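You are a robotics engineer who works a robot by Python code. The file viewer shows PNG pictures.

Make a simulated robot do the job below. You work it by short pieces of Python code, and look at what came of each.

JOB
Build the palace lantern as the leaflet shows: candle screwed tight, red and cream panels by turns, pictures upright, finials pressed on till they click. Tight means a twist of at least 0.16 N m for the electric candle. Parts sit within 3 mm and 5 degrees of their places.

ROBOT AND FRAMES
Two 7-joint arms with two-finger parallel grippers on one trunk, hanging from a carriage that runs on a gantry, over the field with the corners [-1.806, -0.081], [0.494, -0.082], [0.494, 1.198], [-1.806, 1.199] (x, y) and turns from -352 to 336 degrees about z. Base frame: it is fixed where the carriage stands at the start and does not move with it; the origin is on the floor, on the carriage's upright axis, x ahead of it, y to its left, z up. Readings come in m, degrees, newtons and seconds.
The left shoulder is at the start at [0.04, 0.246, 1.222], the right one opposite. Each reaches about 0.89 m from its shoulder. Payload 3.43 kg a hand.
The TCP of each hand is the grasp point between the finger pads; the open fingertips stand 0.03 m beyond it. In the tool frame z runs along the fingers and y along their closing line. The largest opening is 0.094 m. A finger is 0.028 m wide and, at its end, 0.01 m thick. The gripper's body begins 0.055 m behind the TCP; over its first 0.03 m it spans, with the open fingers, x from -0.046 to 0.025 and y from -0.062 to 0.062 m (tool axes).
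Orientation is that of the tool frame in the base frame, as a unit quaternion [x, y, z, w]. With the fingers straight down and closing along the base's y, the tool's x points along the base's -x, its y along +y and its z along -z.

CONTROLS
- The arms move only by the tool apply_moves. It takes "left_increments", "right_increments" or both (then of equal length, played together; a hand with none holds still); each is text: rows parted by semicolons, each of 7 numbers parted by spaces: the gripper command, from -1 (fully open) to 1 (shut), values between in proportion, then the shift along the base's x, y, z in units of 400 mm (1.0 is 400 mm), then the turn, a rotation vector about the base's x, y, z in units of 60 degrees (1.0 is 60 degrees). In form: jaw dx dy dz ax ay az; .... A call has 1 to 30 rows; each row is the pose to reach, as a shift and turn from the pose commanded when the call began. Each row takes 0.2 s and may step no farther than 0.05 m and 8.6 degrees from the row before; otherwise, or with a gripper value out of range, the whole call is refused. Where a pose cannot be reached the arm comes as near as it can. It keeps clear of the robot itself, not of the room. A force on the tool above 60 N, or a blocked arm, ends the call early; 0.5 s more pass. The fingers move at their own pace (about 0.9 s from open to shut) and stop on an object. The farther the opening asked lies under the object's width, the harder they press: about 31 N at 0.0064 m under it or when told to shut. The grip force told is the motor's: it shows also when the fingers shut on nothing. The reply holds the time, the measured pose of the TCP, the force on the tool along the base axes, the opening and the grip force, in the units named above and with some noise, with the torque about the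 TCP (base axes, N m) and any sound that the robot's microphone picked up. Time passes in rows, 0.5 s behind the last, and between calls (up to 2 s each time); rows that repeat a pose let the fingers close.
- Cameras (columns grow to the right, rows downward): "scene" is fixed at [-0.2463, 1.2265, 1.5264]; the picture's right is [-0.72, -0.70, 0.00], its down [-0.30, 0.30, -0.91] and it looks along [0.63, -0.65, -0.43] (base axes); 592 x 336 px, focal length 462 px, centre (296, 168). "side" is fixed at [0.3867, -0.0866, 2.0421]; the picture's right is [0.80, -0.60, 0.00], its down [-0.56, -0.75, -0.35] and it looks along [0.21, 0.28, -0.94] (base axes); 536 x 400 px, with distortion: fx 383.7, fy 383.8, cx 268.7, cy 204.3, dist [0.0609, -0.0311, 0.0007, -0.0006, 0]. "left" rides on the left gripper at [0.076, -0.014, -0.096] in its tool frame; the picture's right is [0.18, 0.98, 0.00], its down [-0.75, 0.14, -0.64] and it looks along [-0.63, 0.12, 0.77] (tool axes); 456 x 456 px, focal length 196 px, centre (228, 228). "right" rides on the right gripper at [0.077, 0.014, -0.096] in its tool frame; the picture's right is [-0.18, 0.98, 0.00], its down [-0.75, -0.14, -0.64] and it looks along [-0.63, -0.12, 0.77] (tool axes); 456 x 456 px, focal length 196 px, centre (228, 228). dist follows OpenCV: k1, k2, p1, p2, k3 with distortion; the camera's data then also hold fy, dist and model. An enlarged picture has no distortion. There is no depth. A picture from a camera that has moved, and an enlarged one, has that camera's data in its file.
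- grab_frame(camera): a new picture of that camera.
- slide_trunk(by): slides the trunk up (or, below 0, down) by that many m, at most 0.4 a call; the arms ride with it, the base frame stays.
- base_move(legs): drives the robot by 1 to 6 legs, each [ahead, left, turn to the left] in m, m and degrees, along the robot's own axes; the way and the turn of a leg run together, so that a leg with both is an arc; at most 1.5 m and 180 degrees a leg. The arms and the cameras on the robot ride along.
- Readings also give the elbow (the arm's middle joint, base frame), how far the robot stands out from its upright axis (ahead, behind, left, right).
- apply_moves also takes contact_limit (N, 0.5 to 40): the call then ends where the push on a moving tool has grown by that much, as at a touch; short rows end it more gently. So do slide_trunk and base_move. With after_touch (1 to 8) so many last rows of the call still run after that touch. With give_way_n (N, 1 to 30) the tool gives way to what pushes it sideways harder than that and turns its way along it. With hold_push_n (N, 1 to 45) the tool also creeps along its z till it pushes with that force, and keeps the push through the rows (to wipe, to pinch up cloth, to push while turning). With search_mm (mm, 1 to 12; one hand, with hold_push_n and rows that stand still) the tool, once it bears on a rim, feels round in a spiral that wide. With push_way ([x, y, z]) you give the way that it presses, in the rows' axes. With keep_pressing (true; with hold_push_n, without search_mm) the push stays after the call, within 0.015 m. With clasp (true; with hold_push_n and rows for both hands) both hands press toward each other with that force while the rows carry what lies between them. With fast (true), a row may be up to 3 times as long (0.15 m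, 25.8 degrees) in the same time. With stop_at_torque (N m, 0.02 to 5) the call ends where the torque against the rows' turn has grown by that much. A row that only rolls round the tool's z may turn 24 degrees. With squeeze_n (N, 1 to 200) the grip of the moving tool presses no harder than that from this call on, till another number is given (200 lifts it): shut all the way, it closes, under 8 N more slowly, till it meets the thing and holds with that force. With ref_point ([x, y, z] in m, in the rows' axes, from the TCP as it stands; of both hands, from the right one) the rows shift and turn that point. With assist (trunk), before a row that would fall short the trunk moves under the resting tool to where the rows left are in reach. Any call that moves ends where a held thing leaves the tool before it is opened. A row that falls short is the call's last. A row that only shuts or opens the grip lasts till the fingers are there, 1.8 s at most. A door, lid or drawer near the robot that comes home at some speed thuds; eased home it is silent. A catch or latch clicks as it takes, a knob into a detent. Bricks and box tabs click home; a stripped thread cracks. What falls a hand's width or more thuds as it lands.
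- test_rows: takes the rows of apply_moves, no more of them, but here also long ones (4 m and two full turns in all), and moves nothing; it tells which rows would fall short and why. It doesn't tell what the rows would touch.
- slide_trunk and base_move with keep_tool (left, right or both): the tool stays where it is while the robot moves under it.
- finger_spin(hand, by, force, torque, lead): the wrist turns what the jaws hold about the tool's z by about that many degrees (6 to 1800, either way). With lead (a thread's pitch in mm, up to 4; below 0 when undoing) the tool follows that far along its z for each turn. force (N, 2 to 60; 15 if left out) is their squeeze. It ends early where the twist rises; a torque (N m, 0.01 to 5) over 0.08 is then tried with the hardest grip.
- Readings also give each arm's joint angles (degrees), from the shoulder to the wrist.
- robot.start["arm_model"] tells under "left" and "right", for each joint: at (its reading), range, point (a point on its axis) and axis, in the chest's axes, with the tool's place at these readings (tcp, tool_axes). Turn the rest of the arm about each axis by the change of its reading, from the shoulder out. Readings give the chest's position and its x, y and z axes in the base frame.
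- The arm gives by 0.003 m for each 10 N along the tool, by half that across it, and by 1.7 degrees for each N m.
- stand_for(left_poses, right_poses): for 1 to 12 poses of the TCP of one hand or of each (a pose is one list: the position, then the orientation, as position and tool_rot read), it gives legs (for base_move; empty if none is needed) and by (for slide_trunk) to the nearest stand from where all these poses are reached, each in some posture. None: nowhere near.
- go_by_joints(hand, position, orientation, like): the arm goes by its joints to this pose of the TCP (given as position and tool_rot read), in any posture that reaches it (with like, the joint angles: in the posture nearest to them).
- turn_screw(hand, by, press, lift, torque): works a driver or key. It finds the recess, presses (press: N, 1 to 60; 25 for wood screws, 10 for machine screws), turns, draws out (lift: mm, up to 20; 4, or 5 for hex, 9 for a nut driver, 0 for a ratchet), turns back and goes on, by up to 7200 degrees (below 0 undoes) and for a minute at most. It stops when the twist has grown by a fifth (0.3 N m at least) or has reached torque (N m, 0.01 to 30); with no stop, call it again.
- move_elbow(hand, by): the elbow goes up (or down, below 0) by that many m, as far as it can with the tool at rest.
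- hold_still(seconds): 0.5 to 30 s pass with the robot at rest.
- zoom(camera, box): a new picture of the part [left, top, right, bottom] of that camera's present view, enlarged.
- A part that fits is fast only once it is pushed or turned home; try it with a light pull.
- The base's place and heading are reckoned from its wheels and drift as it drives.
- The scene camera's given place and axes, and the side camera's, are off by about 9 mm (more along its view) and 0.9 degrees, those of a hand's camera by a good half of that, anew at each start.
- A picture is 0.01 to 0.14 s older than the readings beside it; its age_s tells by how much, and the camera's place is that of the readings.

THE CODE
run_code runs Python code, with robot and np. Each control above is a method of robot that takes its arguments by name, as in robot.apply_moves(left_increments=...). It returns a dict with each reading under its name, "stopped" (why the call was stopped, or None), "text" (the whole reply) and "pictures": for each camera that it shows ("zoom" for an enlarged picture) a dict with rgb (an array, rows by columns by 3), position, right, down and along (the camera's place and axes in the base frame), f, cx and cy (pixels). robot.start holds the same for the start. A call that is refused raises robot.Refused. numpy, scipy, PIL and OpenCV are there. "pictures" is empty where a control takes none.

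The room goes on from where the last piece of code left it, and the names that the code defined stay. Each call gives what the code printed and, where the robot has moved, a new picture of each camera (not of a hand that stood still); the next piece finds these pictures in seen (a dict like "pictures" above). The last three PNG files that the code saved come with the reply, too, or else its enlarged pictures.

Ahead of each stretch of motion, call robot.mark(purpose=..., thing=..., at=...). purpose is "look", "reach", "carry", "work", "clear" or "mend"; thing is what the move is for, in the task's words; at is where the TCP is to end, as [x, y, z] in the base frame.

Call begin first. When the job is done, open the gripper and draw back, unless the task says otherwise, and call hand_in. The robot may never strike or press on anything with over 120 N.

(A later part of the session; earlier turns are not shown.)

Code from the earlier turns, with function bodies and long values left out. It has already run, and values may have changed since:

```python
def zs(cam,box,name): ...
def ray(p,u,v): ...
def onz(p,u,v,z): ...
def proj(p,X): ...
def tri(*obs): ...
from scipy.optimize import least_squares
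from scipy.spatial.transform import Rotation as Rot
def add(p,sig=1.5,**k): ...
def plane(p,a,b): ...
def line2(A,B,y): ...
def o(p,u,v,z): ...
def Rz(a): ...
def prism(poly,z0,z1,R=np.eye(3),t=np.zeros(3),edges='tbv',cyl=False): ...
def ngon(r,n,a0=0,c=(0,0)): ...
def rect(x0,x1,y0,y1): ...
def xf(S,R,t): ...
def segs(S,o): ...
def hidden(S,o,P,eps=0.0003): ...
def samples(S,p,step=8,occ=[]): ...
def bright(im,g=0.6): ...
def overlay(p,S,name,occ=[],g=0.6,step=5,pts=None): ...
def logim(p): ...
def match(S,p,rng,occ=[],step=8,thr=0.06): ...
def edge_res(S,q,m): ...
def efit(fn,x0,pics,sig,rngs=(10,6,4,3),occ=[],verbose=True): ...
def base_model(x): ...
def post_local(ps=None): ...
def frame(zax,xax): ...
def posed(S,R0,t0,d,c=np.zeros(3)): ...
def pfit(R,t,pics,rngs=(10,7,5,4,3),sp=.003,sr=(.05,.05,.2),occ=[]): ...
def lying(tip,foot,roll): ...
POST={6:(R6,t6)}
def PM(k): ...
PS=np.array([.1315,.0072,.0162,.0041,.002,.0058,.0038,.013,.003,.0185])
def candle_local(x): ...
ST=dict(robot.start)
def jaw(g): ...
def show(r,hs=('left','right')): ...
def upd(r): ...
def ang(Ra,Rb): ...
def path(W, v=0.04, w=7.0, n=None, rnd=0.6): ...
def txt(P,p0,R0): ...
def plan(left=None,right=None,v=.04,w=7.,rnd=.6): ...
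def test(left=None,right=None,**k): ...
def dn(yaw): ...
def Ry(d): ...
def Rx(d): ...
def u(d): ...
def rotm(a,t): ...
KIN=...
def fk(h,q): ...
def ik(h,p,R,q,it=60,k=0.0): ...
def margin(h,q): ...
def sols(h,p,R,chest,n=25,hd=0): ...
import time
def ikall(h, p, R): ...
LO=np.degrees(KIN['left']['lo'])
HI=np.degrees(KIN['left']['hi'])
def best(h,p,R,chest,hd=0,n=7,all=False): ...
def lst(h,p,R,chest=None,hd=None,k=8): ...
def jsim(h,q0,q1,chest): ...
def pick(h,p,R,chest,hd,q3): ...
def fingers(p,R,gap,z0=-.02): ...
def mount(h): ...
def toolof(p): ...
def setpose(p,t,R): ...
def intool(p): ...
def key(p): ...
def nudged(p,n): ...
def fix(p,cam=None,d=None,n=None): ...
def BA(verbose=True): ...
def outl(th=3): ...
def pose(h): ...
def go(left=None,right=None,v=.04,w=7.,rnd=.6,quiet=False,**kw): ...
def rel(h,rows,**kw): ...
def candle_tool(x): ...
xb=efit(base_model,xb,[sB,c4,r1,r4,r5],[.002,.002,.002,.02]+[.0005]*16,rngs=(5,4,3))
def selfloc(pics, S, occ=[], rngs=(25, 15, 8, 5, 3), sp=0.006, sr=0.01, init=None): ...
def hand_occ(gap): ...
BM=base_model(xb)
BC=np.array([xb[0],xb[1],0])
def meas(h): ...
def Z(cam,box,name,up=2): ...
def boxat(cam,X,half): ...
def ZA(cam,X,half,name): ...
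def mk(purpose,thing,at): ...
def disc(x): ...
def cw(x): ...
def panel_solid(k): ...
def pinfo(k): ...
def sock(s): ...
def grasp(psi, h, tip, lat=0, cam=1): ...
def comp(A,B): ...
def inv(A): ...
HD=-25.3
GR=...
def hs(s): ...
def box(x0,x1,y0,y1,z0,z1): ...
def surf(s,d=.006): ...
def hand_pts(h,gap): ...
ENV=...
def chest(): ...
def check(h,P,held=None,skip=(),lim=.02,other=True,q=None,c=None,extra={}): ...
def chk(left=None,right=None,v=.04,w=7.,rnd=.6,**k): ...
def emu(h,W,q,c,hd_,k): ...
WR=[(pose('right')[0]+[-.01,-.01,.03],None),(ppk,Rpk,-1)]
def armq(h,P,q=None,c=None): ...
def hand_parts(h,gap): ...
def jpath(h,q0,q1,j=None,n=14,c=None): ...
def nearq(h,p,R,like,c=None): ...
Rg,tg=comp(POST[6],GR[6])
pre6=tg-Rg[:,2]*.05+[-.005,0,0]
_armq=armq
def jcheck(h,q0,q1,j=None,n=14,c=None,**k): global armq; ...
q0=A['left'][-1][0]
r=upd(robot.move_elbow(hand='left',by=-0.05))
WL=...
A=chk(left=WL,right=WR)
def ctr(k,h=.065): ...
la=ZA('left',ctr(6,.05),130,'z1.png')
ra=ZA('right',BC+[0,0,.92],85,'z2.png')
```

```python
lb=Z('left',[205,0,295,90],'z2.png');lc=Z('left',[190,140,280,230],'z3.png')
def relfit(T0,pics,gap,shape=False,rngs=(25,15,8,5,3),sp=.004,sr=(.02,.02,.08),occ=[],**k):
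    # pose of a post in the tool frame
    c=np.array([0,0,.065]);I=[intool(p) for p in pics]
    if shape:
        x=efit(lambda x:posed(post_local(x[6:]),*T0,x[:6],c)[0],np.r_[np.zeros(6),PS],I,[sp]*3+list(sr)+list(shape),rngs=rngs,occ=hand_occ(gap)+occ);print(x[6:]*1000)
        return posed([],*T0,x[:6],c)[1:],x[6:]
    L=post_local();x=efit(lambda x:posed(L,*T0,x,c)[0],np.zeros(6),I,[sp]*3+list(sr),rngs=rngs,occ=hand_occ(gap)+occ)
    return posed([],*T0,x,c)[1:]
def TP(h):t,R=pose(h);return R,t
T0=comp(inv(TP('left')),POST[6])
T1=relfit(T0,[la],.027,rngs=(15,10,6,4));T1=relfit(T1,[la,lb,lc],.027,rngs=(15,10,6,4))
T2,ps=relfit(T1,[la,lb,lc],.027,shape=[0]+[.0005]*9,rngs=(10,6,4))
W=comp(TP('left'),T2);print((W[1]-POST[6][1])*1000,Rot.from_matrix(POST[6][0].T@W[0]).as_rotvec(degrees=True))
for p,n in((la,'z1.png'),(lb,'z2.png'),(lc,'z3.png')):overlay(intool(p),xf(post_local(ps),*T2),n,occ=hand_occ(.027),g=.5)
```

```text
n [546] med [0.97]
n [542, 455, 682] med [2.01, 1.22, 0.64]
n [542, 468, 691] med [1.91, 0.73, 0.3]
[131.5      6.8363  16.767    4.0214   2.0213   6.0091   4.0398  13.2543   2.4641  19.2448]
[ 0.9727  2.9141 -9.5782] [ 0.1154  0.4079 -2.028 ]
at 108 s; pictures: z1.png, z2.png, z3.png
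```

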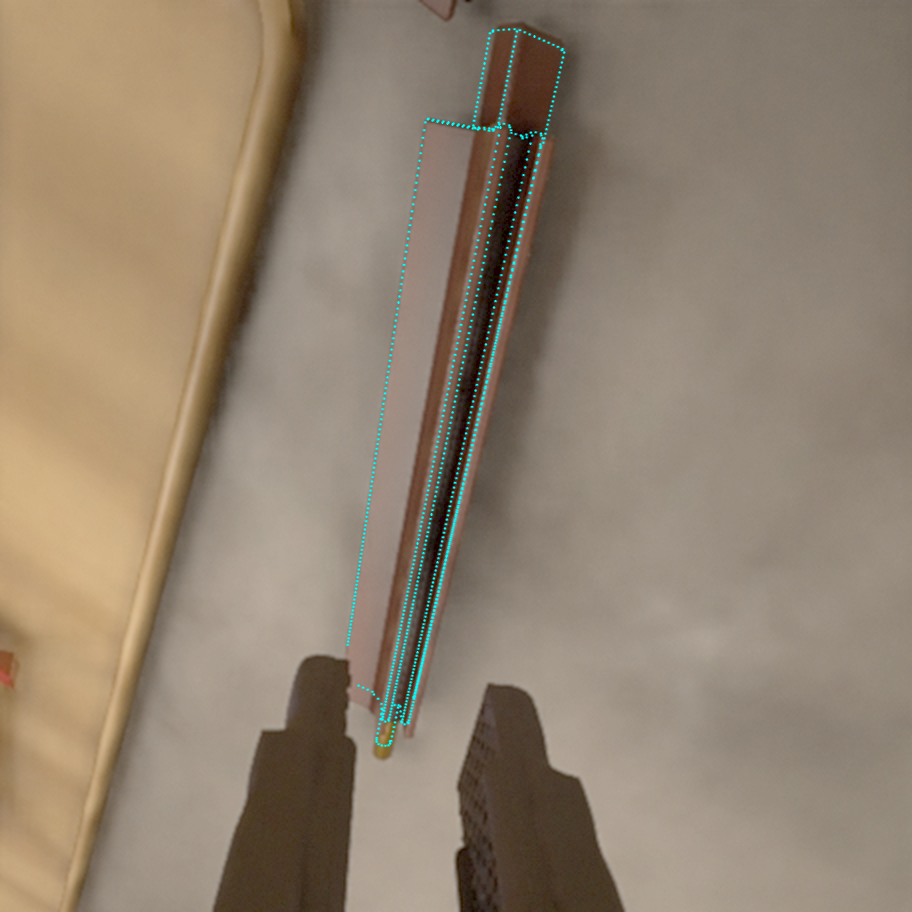

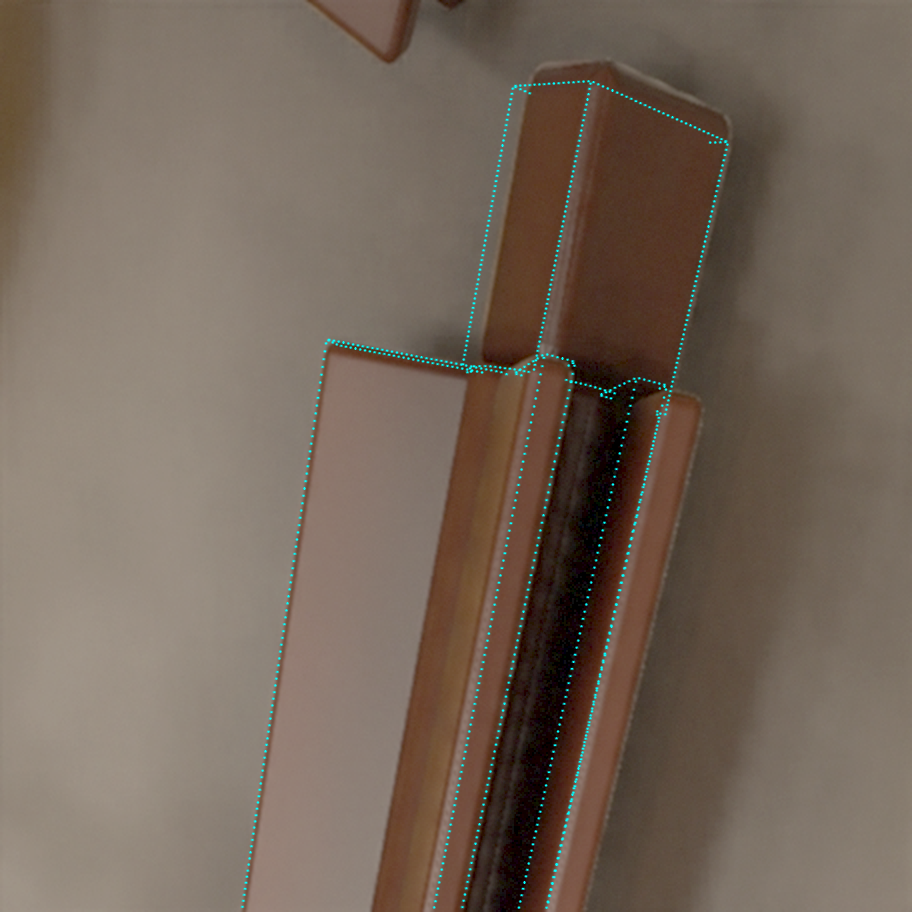

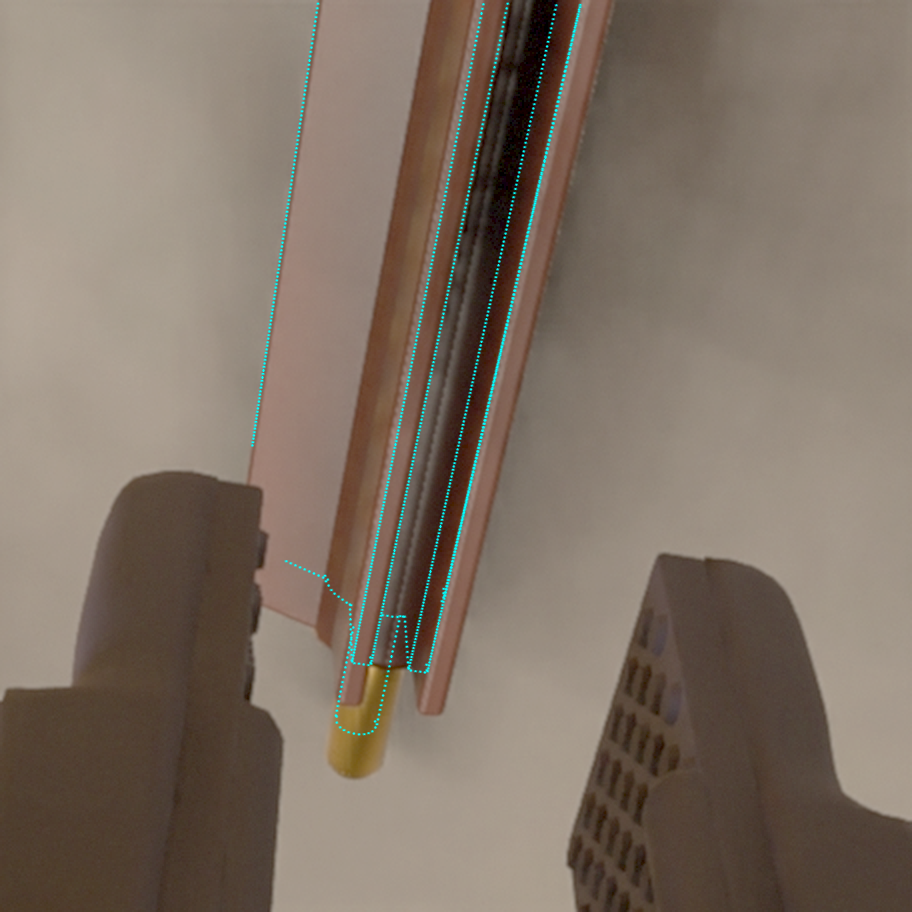

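```python
def pp(name,ps):
    L,rc,fl,fo,fi,tr,tt,tl,rp,lp=ps
    if name=='tip':return np.array([0,0,L+lp])
    if name[0]=='T':return np.array([name[1]*tr,name[2]*tt,-tl])
    a,s,z=name;return Rz(np.radians(a))@[fl,{2:fo,1:fi,-1:-fi,-2:-fo}[s],z*L]
def ptfit(T0,obs,sp=(.004,.004,.0015),sr=(.02,.02,.1),shape=None):
    c=np.array([0,0,.065]);sg=np.r_[sp,sr,shape if shape is not None else np.zeros(10)]
    def un(y):x=y*sg;return posed([],*T0,x[:6],c)[1:],PS+x[6:]
    def res(y):
        (R,t),ps=un(y);return np.r_[np.concatenate([(proj(fix(p),t+R@pp(n,ps))[0]-uv)/3 for p,n,uv in obs]),y]
    s=least_squares(res,np.zeros(16));print('pt res',(s.fun[:-16]*3).round());return un(s.x)
Lb,Lc=intool(lb),intool(lc)
ob=[(Lb,(-120,-2,0),(329,345)),(Lb,(120,2,0),(533,362)),(Lb,(120,1,0),(574,368)),(Lb,(120,-1,0),(660,394)),(Lb,(120,-2,0),(703,402)),(Lb,('T',-1,1),(603,61)),(Lb,('T',-1,-1),(533,66)),(Lb,('T',1,1),(735,116)),
(Lc,(120,2,1),(340,705)),(Lc,(120,1,1),(362,706)),(Lc,(120,-1,1),(421,714)),(Lc,(120,-2,1),(443,714)),(Lc,'tip',(354,762))]
T1,ps=ptfit(T0,ob,shape=[.001]*10);print(ps*1000)
W=comp(TP('left'),T1);print((W[1]-POST[6][1])*1000,Rot.from_matrix(POST[6][0].T@W[0]).as_rotvec(degrees=True))
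PS=ps
T2,ps=relfit(T1,[lb,lc],.027,shape=[.0002]+[.0005]*9,rngs=(6,4,3),sp=.0003)
W=comp(TP('left'),T2);print((W[1]-POST[6][1])*1000,Rot.from_matrix(POST[6][0].T@W[0]).as_rotvec(degrees=True))
for p,n in((lb,'z2.png'),(lc,'z3.png')):overlay(intool(p),xf(post_local(ps),*T2),n,occ=hand_occ(.027),g=.5)
```

```text
pt res [-0. -1. -0. -2. -1.  2.  2. -1. -2.  1.  1. -1.  0. -2. -1.  3.  0. -1.  2.  1. -2. -1. -0.  2.  1.  0.]
[130.5683   7.2     15.5617   5.3282   2.8268   5.5297   3.3909  13.9419   3.      18.6487]
[ 0.6105  0.2169 -0.7833] [ 0.2032  0.6432 -3.2916]
n [450, 619] med [0.46, 0.27]
[130.6244   7.2574  15.3161   5.4392   2.8871   5.4134   3.4821  13.7384   3.1114  18.382 ]
[ 0.7247  0.3768 -1.0337] [ 0.0151  0.3729 -3.8542]
at 108 s; pictures: z2.png, z3.png
```

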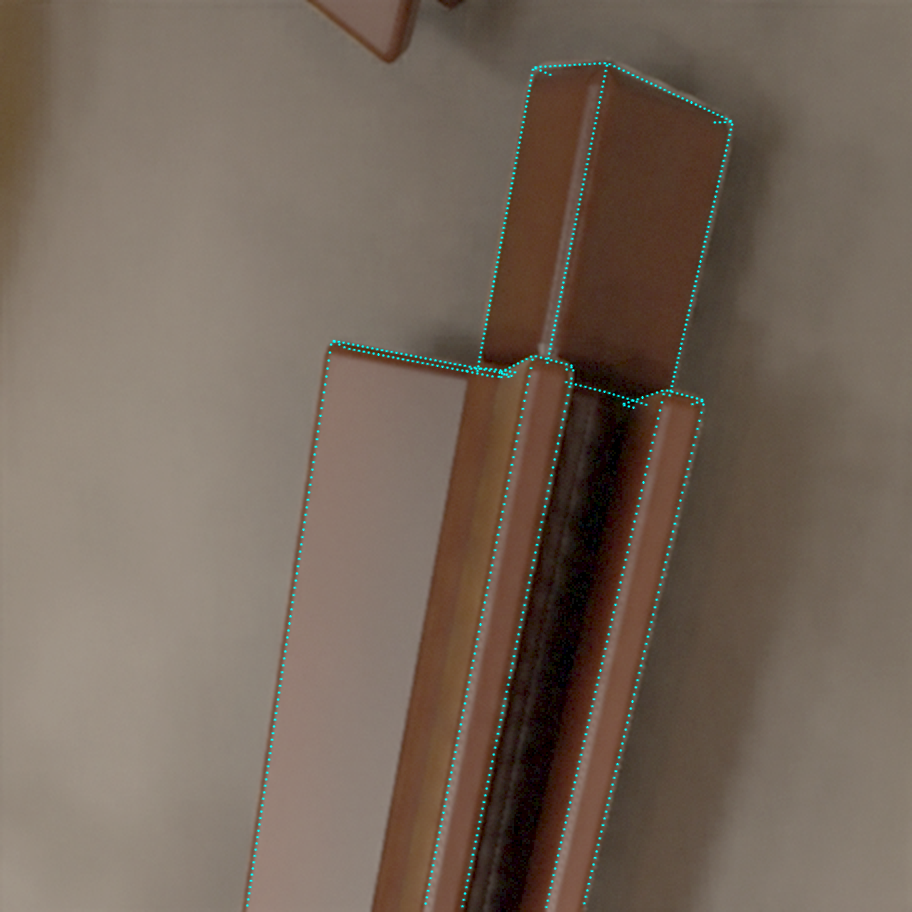

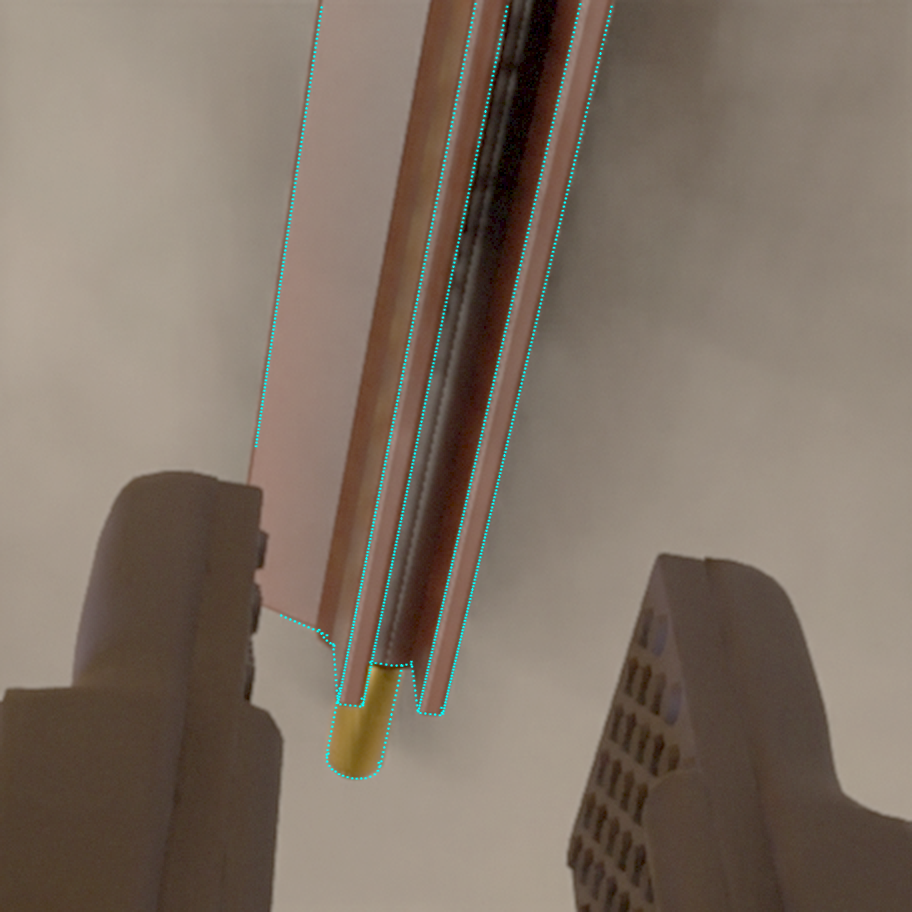

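```python
PS=np.array([.1306,.00725,.0154,.0054,.00285,.0055,.0035,.0137,.003,.0184])
POST[6]=W;ENV['P6']=PM(6)
GR[6]=grasp(120,.090,.0068,cam=-1);Rg,tg=comp(POST[6],GR[6])
WL=[(tg-Rg[:,2]*.018,Rg,jaw(.022)),(tg,Rg,jaw(.02))]
A=chk(left=WL,v=.02)
mk('reach','post lying on the table',tg)
go(left=WL,v=.02,contact_limit=4)
la=Z('left',[175,0,335,230],'z1.png')
T=comp(inv(TP('left')),POST[6]);overlay(intool(la),xf(post_local(),*T),'z1.png',occ=hand_occ(.02),g=.5)
```

```text
left n 5 ik err 0.0000 min margin 29 q end [ 29.  11. -24.  36. -36. -76. -91.] el [0.62 0.29 1.28]
   clear: fing-P6 4.6@4, fing-table 4.8@4, cam-wall 11.6@2
left [0.8272 0.1855 0.8986] F [0.9, 0.1, -0.4] T [0.02, 0.01, 0.01] gap 0.0202 g 0.1 q [29.0, 11.0, -24.1, 36.1, -35.8, -75.4, -90.9] el [0.6181, 0.2875, 1.2795]
  | left joints allow a turn about the tool's z of: [100.0, -350.0]
  left err mm [-2.1  0.  -1. ] deg [-0.27  0.15 -0.18]
at 111 s; pictures: scene, left, side, z1.png
```

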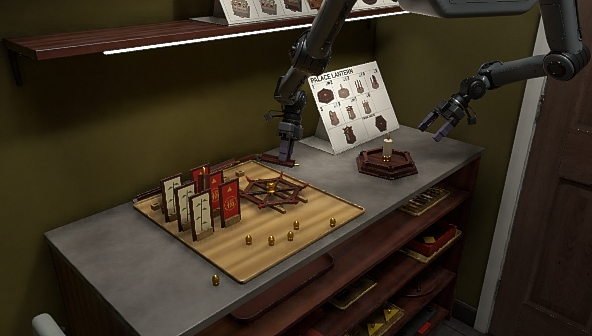

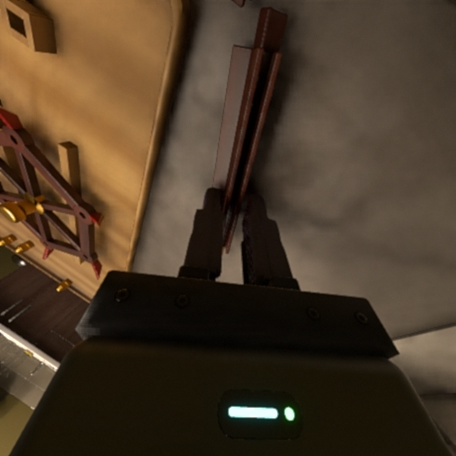

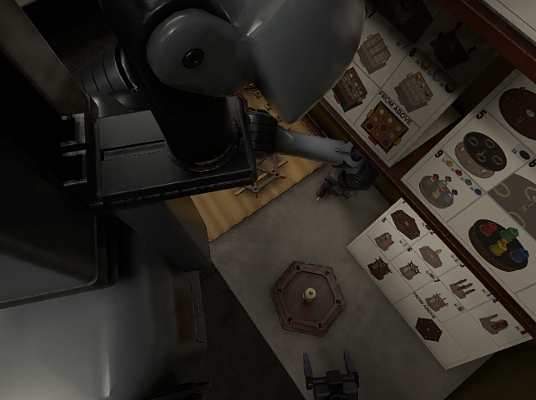

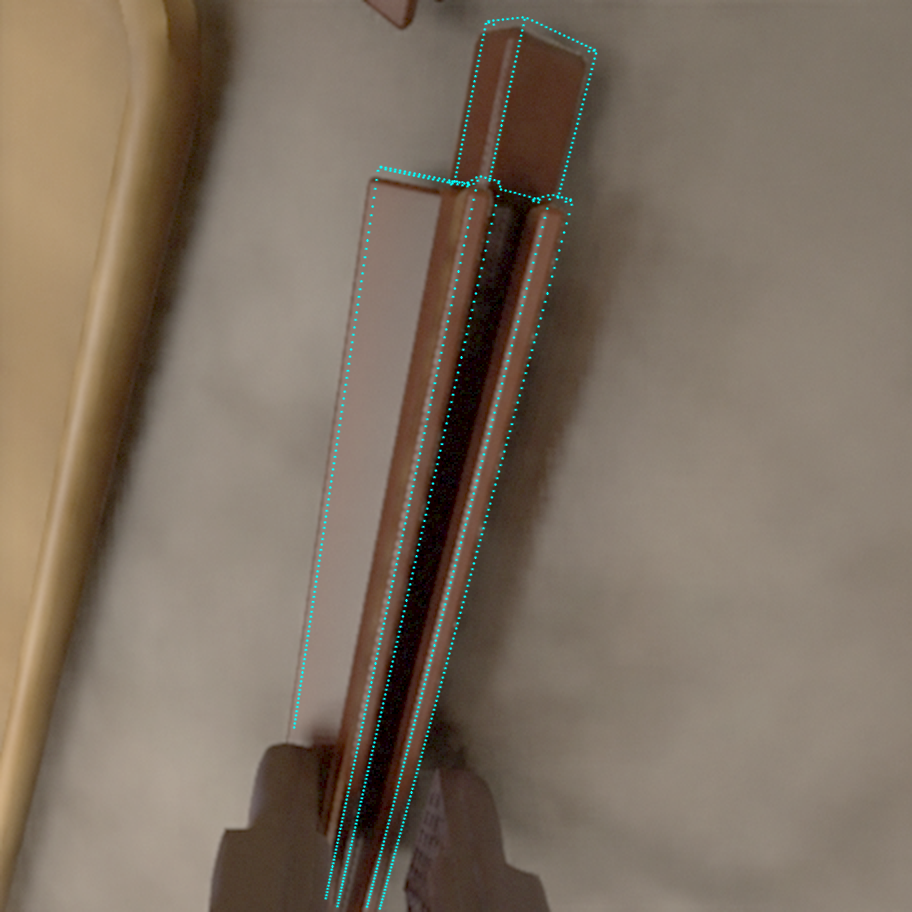

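```python
rel('left',[(1,),(1,)],squeeze_n=28)
la=Z('left',[205,0,315,110],'z1.png');lb=Z('left',[180,100,290,260],'z2.png')
T=relfit(T,[la,lb],.011,rngs=(20,12,8,5,3),sp=.001);print(inv(T)[1],GR[6][1],Rot.from_matrix(inv(T)[0]@GR[6][0].T).as_rotvec(degrees=True))
overlay(intool(la),xf(post_local(),*T),'z1.png',occ=hand_occ(.011),g=.5);overlay(intool(lb),xf(post_local(),*T),'z2.png',occ=hand_occ(.011),g=.5)
def place(s,T,dz):R,t=comp(sock(s),inv(T));return t+[0,0,dz],R
def slerp(Ra,Rb,f):return Rot.from_rotvec(Rot.from_matrix(Rb@Ra.T).as_rotvec()*f).as_matrix()@Ra
pt,Rt=place('c',T,.0137+.005);p0,R0=pose('left');print(pt,ang(R0,Rt))
WL=[(p0+[-.012,-.005,.045],None),([.72,.10,1.0],slerp(R0,Rt,.4)),(pt+[0,.01,.03],Rt),(pt,Rt)]
A=chk(left=WL,held=xf(post_local(),*T),skip=['P6'])
```

```text
left [0.827  0.1845 0.9017] F [0.2, -0.2, 4.7] T [0.06, 0.09, 0.03] gap 0.0107 g 31.1 q [29.1, 10.9, -23.9, 36.2, -36.0, -75.8, -90.8] el [0.6181, 0.2875, 1.2795]
  | left joints allow a turn about the tool's z of: [100.0, -350.0]
n [376, 377] med [1.0, 0.86]
[-0.0166  0.0294  0.0897] [-0.0184  0.0319  0.09  ] [0.5468 0.4341 0.1641]
[ 0.624  -0.0676  1.0066] 112.99455398733245
left n 21 ik err 0.0208 min margin 0 q end [ 27. -22. 107.  29. -76. -98. -84.] el [0.51 0.17 1.27]
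   clear: held-base 5.0@20, held-P5 9.2@0, held-table 13.4@0, cam-wall 15.7@0, fing-table 19.1@0
at 112 s; pictures: scene, left, side, z1.png, z2.png
```

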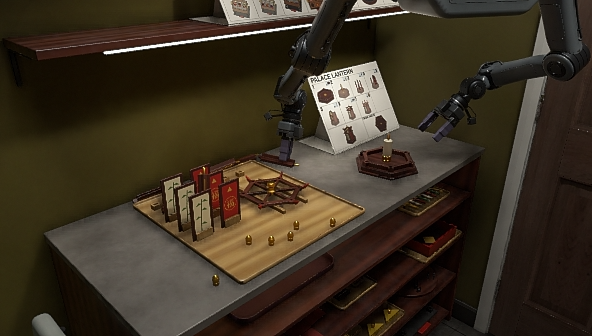

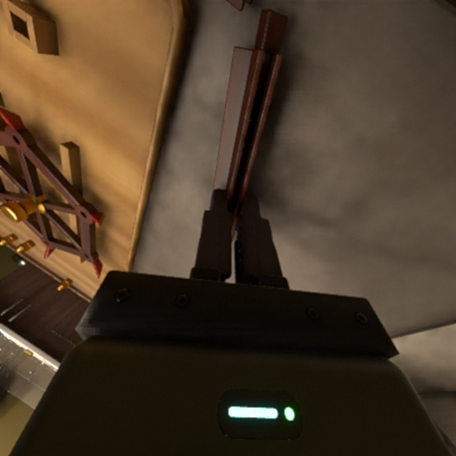

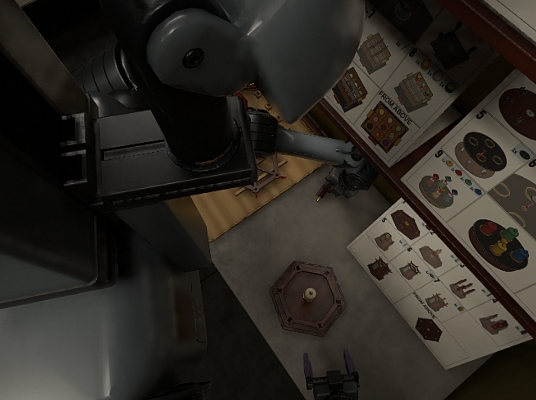

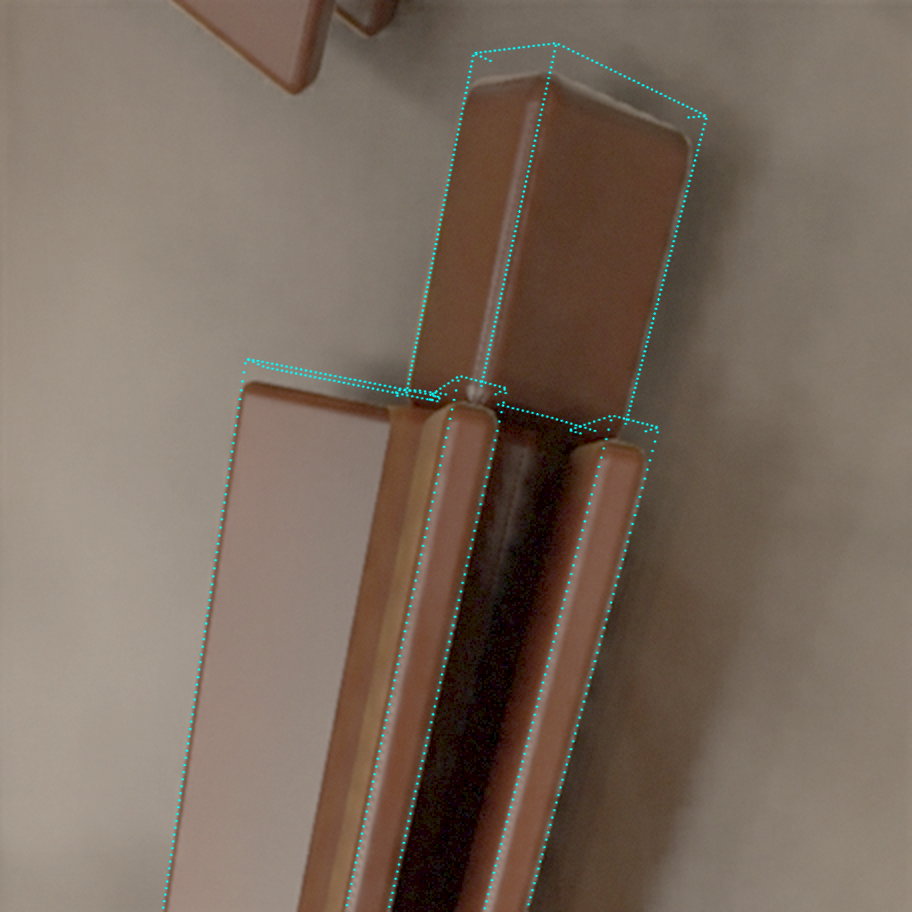

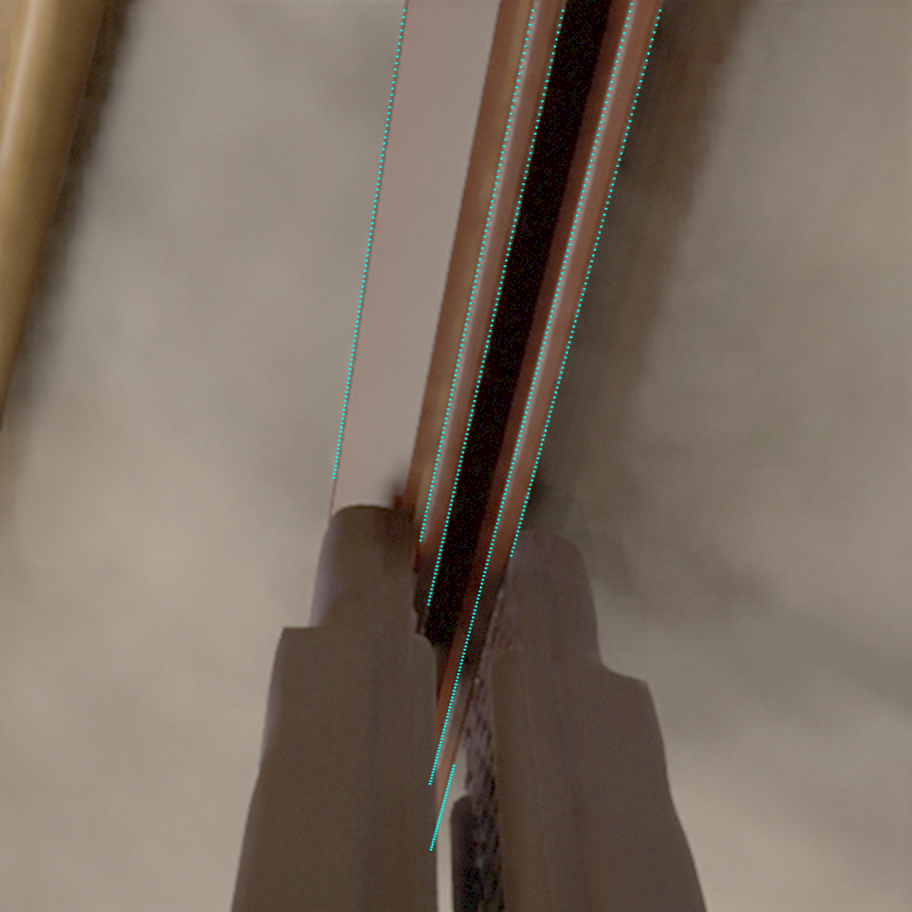

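```python
q0=np.array(ST['left_joint angles']);q1=nearq('left',pt+[0,.01,.03],Rt,[20,20,-70,60,-10,50,15]);print(q1)
P=jcheck('left',q0,q1,1,held=xf(post_local(),*T),skip=['P6'],n=20)
for p,R,j in P[1::2]:print(p.round(3),R[:,2].round(2),R[:,0].round(2))
A=armq('left',P)
for a in A[1::2]:print(a[0].round(),round(a[1],4))
```

```text
[ 20.8397  27.1571 -68.577   68.339  -16.6642  44.1611  18.    ]
left n 20 ik err 0.0000 min margin 35 q end [ 21.  27. -69.  68. -17.  44.  18.] el [0.59 0.39 1.27]
   clear: fing-leaflet -55.2@11, held-leaflet -50.3@11, body-leaflet -24.2@11, held-table -22.3@3, fing-table -4.0@4, held-wall -0.2@4, held-P5 2.1@0, cam-wall 13.6@0
[0.845 0.155 0.891] [ 0.02  0.2  -0.98] [0.9  0.41 0.1 ]
[0.857 0.121 0.888] [ 0.12  0.02 -0.99] [0.84 0.54 0.12]
[0.861 0.084 0.891] [ 0.2  -0.16 -0.97] [0.77 0.64 0.05]
[0.854 0.046 0.9  ] [ 0.23 -0.35 -0.91] [ 0.71  0.69 -0.09]
[0.837 0.01  0.913] [ 0.22 -0.54 -0.81] [ 0.67  0.69 -0.27]
[ 0.809 -0.021  0.931] [ 0.17 -0.7  -0.69] [ 0.61  0.63 -0.48]
[ 0.771 -0.046  0.953] [ 0.08 -0.83 -0.55] [ 0.53  0.5  -0.68]
[ 0.725 -0.061  0.978] [-0.03 -0.92 -0.39] [ 0.41  0.34 -0.85]
[ 0.675 -0.065  1.006] [-0.16 -0.97 -0.2 ] [ 0.23  0.17 -0.96]
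[ 0.624 -0.058  1.036] [-0.29 -0.96 -0.01] [ 0.    0.01 -1.  ]
[ 26.  12. -25.  41. -29. -66. -86.] 0.0
[ 24.  11. -24.  45. -24. -57. -82.] 0.0
[ 21.  10. -20.  48. -22. -47. -79.] 0.0
[ 18.   7. -14.  50. -24. -39. -77.] 0.0
[ 15.   4.  -7.  51. -30. -31. -73.] 0.0
[ 13.   1.  -1.  52. -39. -25. -68.] 0.0
[ 12.  -1.   5.  51. -51. -20. -62.] 0.0
[ 12.  -3.   9.  48. -63. -16. -55.] 0.0
[ 11.  -4.  12.  45. -76. -12. -47.] 0.0
[ 10.   0.   1.  45. -83.   4. -34.] 0.0001
at 112 s; pictures: none, as the robot has not moved
```

```python
from scipy.spatial.transform import Slerp
def fkJ(h,q):
    K=KIN[h];d=q-K['q0'];Rs=Rot.from_rotvec(K['A']*d[:,None]).as_matrix();R=np.eye(3);t=np.zeros(3);P=np.empty((7,3));A=np.empty((7,3))
    for i in range(7):
        Pi=K['P'][i];P[i]=R@Pi+t;A[i]=R@K['A'][i];R=R@Rs[i];t=P[i]-R@Pi
    return R@K['tcp']+t,R@K['R'],P,A
def track(h,ps,Rs,q,c):
    K=KIN[h];Rc=Rz(np.radians(HD));q=np.radians(q);Q=[];JJ=[];err=0;I6=1e-4*np.eye(6)
    for p,R in zip((ps-c)@Rc,Rc.T@Rs):
        for it in range(2):
            pp_,RR,P,A=fkJ(h,q);E=R@RR.T;e=np.r_[p-pp_,.15*(E[2,1]-E[1,2]),.15*(E[0,2]-E[2,0]),.15*(E[1,0]-E[0,1])];r=pp_-P
            J=np.array([A[:,1]*r[:,2]-A[:,2]*r[:,1],A[:,2]*r[:,0]-A[:,0]*r[:,2],A[:,0]*r[:,1]-A[:,1]*r[:,0],.3*A[:,0],.3*A[:,1],.3*A[:,2]])
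            q=q+J.T@np.linalg.solve(J@J.T+I6,e)
        err=max(err,np.linalg.norm(e));Q.append(q);JJ.append(P)
    return np.degrees(Q),np.array(JJ)@Rc.T+c,err
def coarse(S,d=.025):
    o=[]
    for s in S:
        B,T=s['B'],s['T'];k=max(1,len(B)//4);n=int(np.linalg.norm(T[0]-B[0])/d)+2
        for f in np.linspace(0,1,n):
            L=(B+(T-B)*f)[::k];o+=list(L)
            if np.linalg.norm(L[0]-L[1])>.04 or np.linalg.norm(L[1]-L[2])>.04:o+=list((L+np.roll(L,1,0))/2)
    return np.array(o)
def hull_box(S):
    X=np.concatenate([np.r_[s['B'],s['T']] for s in S]);c=X.mean(0);V=np.linalg.svd(X-c,full_matrices=False)[2].T
    if np.linalg.det(V)<0:V[:,2]*=-1
    Y=(X-c)@V;a,b=Y.min(0),Y.max(0);return prism(rect(a[0],b[0],a[1],b[1]),a[2],b[2],V,c)
def envmat(h,skip,extra={}):
    S=[]
    for k,L in {**ENV,**extra}.items():
        if k in skip:continue
        if k=='base':L=[prism(ngon(.115,6,xb[3],BC[:2]),.86,.898)]
        elif k[0]=='P' and len(L)>1:L=[hull_box(L)]
        elif k=='holders':L=[hull_box(L)]
        S+=L
    o='right' if h=='left' else 'left';t,R=pose(o);g=ST[o+'_finger_gap']/2+.015
    if 'other' not in skip:S+=xf([box(-.016,.016,-g,g,-.055,.03),box(-.047,.1,-.06,.06,-.25,-.055)],R,t)
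    N=np.zeros((len(S),10,3),np.float32);D=np.full((len(S),10),1e3,np.float32)
    for i,s in enumerate(S):n,d=hs(s);N[i,:len(d)]=n;D[i,:len(d)]=d
    return N.reshape(-1,3).T.copy(),D.ravel(),len(S)
def dense(W):
    ps=[];Rs=[];n_=0
    for a,b in zip(W,W[1:]):
        rv=Rot.from_matrix(b[1]@a[1].T).as_rotvec();L=max(np.linalg.norm(b[0]-a[0])/.04,np.degrees(np.linalg.norm(rv))/7);n_+=L;n=max(1,int(np.ceil(L)));f=(np.arange(1,n+1)/n)[:,None]
        ps.append(a[0]+(b[0]-a[0])*f);Rs.append(Rot.from_rotvec(rv*f).as_matrix()@a[1])
    return ps,Rs,n_
def search(h,pre,post,held=None,skip=(),gap=.03,nw=1,q=None,c=None,start=None,clr=.025,mar=14,iters=14,pop=24,init=None,qend=None,seed=0,sig=(.04,.3),extra={}):
    # pre/post: fixed waypoints (p,R); nw free ones in between
    c=chest() if c is None else c;q=np.array(ST[h+'_joint angles']) if q is None else q;start=start or pose(h)
    pre=[(np.array(a[0],float),start[1] if a[1] is None else a[1]) for a in pre];post=[(np.array(a[0],float),a[1]) for a in post]
    a=(pre or[start])[-1];b=post[0];X=coarse(sum(hand_parts(h,gap).values(),[])+([hull_box(held)] if held else[]));N,D,ns=envmat(h,skip,extra)
    rad=np.r_[np.zeros(len(X)),[.05]*5,[.065]*2].astype(np.float32)
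    base=init or[(a[0]+(b[0]-a[0])*f,slerp(a[1],b[1],f)) for f in np.arange(1,nw+1)/(nw+1)];nw=len(base)
    def mk_(x):x=x.reshape(nw,6);return [(p+d[:3]*sig[0],Rot.from_rotvec(d[3:]*sig[1]).as_matrix()@R) for(p,R),d in zip(base,x)]
    def cost(x,v=False):
        W=[start]+pre+mk_(x)+post;ps,Rs,n=dense(W);free=np.concatenate([np.full(len(p),len(pre)<=i<=len(pre)+nw) for i,p in enumerate(ps)]);ps=np.concatenate(ps);Rs=np.concatenate(Rs)
        Q,J,err=track(h,ps,Rs,q,c);m=np.minimum(Q-LO,HI-Q)
        arm=np.stack([J[:,5],J[:,4],.67*J[:,4]+.33*J[:,3],.33*J[:,4]+.67*J[:,3],J[:,3],J[:,3],.7*J[:,3]+.3*J[:,1]],1)
        Y=np.concatenate([np.einsum('nij,kj->nki',Rs,X)+ps[:,None],arm],1).astype(np.float32)
        d=(Y.reshape(-1,3)@N-D).reshape(len(ps),-1,ns,10).max(-1).min(-1)-rad;dh=d[:,:len(X)].min(1)[free];da=d[:,len(X):].min(1)
        ln=np.linalg.norm(np.diff(np.r_[[start[0]],ps],axis=0),axis=1).sum()
        cc=n*.5+ln*30+(np.maximum(clr-dh,0)*200).sum()+(np.maximum(clr-da,0)*200).sum()+np.maximum(mar-m,0).sum()*.1+np.maximum(3-m,0).sum()+max(err-.004,0)*500+np.maximum(25-m[-1],0).sum()*.1
        if qend is not None:cc+=np.abs(Q[-1]-qend).sum()*.02
        if v:print('cost %.1f rows %.0f len %.2f clear %.0f arm %.0f margin %.0f err %.3f'%(cc,n,ln,dh.min()*1e3,da.min()*1e3,m.min(),err),Q[-1].round())
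        return cc
    rg=np.random.default_rng(seed);mu=np.zeros(6*nw);sd=np.ones(6*nw);bx,bc=mu,cost(mu)
    for it in range(iters):
        Xs=mu+sd*rg.standard_normal((pop,6*nw));Xs[0]=bx;C=np.array([cost(x) for x in Xs]);i=np.argsort(C)[:max(4,pop//5)]
        if C[i[0]]<bc:bx,bc=Xs[i[0]],C[i[0]]
        sd=.6*sd+.4*np.sqrt(((Xs[i]-mu)**2).mean(0));mu=Xs[i].mean(0)
    cost(bx,True);return pre+mk_(bx)+post
t_=time.time()
WL=search('left',[(p0+[-.012,-.005,.045],None)],[(pt+[0,0,.02],Rt),(pt,Rt)],held=xf(post_local(),*T),skip=['P6'],gap=.011,nw=2,iters=22,pop=30,sig=(.05,.45));print(time.time()-t_)
for p,R in WL:print(p.round(3),R[:,2].round(2),R[:,0].round(2))
A=chk(left=WL,held=xf(post_local(),*T),skip=['P6'])
for a in A['left'][::2]:print(a[0].round())
```

```text
cost 27.7 rows 25 len 0.41 clear 23 arm 33 margin 24 err 0.008 [ 17.  11. -38.  43. -60.  38. -21.]
37.75765299797058
[0.816 0.182 0.945] [-0.1   0.36 -0.93] [0.96 0.29 0.  ]
[0.731 0.086 1.01 ] [ 0.5  -0.24 -0.83] [0.56 0.82 0.1 ]
[ 0.662 -0.013  1.053] [ 0.18 -0.83 -0.53] [ 0.41  0.55 -0.72]
[ 0.624 -0.068  1.027] [-0.29 -0.96 -0.01] [ 0.    0.01 -1.  ]
[ 0.624 -0.068  1.007] [-0.29 -0.96 -0.01] [ 0.    0.01 -1.  ]
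left n 28 ik err 0.0001 min margin 23 q end [ 17.  10. -37.  43. -61.  37. -21.] el [0.56 0.31 1.25]
   clear: held-base 5.0@27, held-P5 9.4@0, held-table 13.7@0, cam-wall 15.8@0, fing-table 19.4@0
[ 27.  12. -21.  42. -39. -80. -88.]
[ 18.  11. -11.  60. -48. -88. -80.]
[  9.  12. -10.  75. -46. -83. -72.]
[  3.  15. -15.  87. -39. -75. -65.]
[ -2.  23. -26.  96. -23. -67. -58.]
[ -1.  30. -42. 102.   2. -60. -56.]
[ -5.  29. -40. 105.   2. -53. -50.]
[ -9.  26. -31. 106. -13. -44. -39.]
[-10.  23. -27. 105. -22. -34. -30.]
[-11.  21. -24. 102. -28. -22. -24.]
[ -8.  20. -23.  95. -37. -10. -17.]
[ -3.  18. -24.  84. -46.   3. -14.]
[  5.  15. -27.  69. -54.  18. -14.]
[ 14.  12. -34.  49. -61.  33. -19.]
at 112 s; pictures: none, as the robot has not moved
```

```python
mk('carry','post 1 to its socket',place('c',T,0)[0])
go(left=WL)
ENV.pop('P6')
def look(s,half=42):
    X=sock(s)[1]+[0,0,.012]
    return ZA('right',X,half,'z1.png'),ZA('scene',X+[0,0,.05],28,'z2.png'),Z('left',[205,0,315,110],'z3.png')
ra,ca,la=look('c')
```

```text
left [ 0.6228 -0.0688  1.0052] F [0.2, 0.2, -0.4] T [0.01, 0.02, -0.01] gap 0.0104 g 31.1 q [17.3, 10.5, -38.2, 42.7, -60.1, 38.0, -21.7] el [0.5578, 0.3082, 1.2481]
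  | left joints allow a turn about the tool's z of: [280.0, -220.0]
  left err mm [-2.9  0.4 -0.9] deg [-0.35 -0.36  0.18]
at 118 s; pictures: scene, left, side, z1.png, z2.png, z3.png
```

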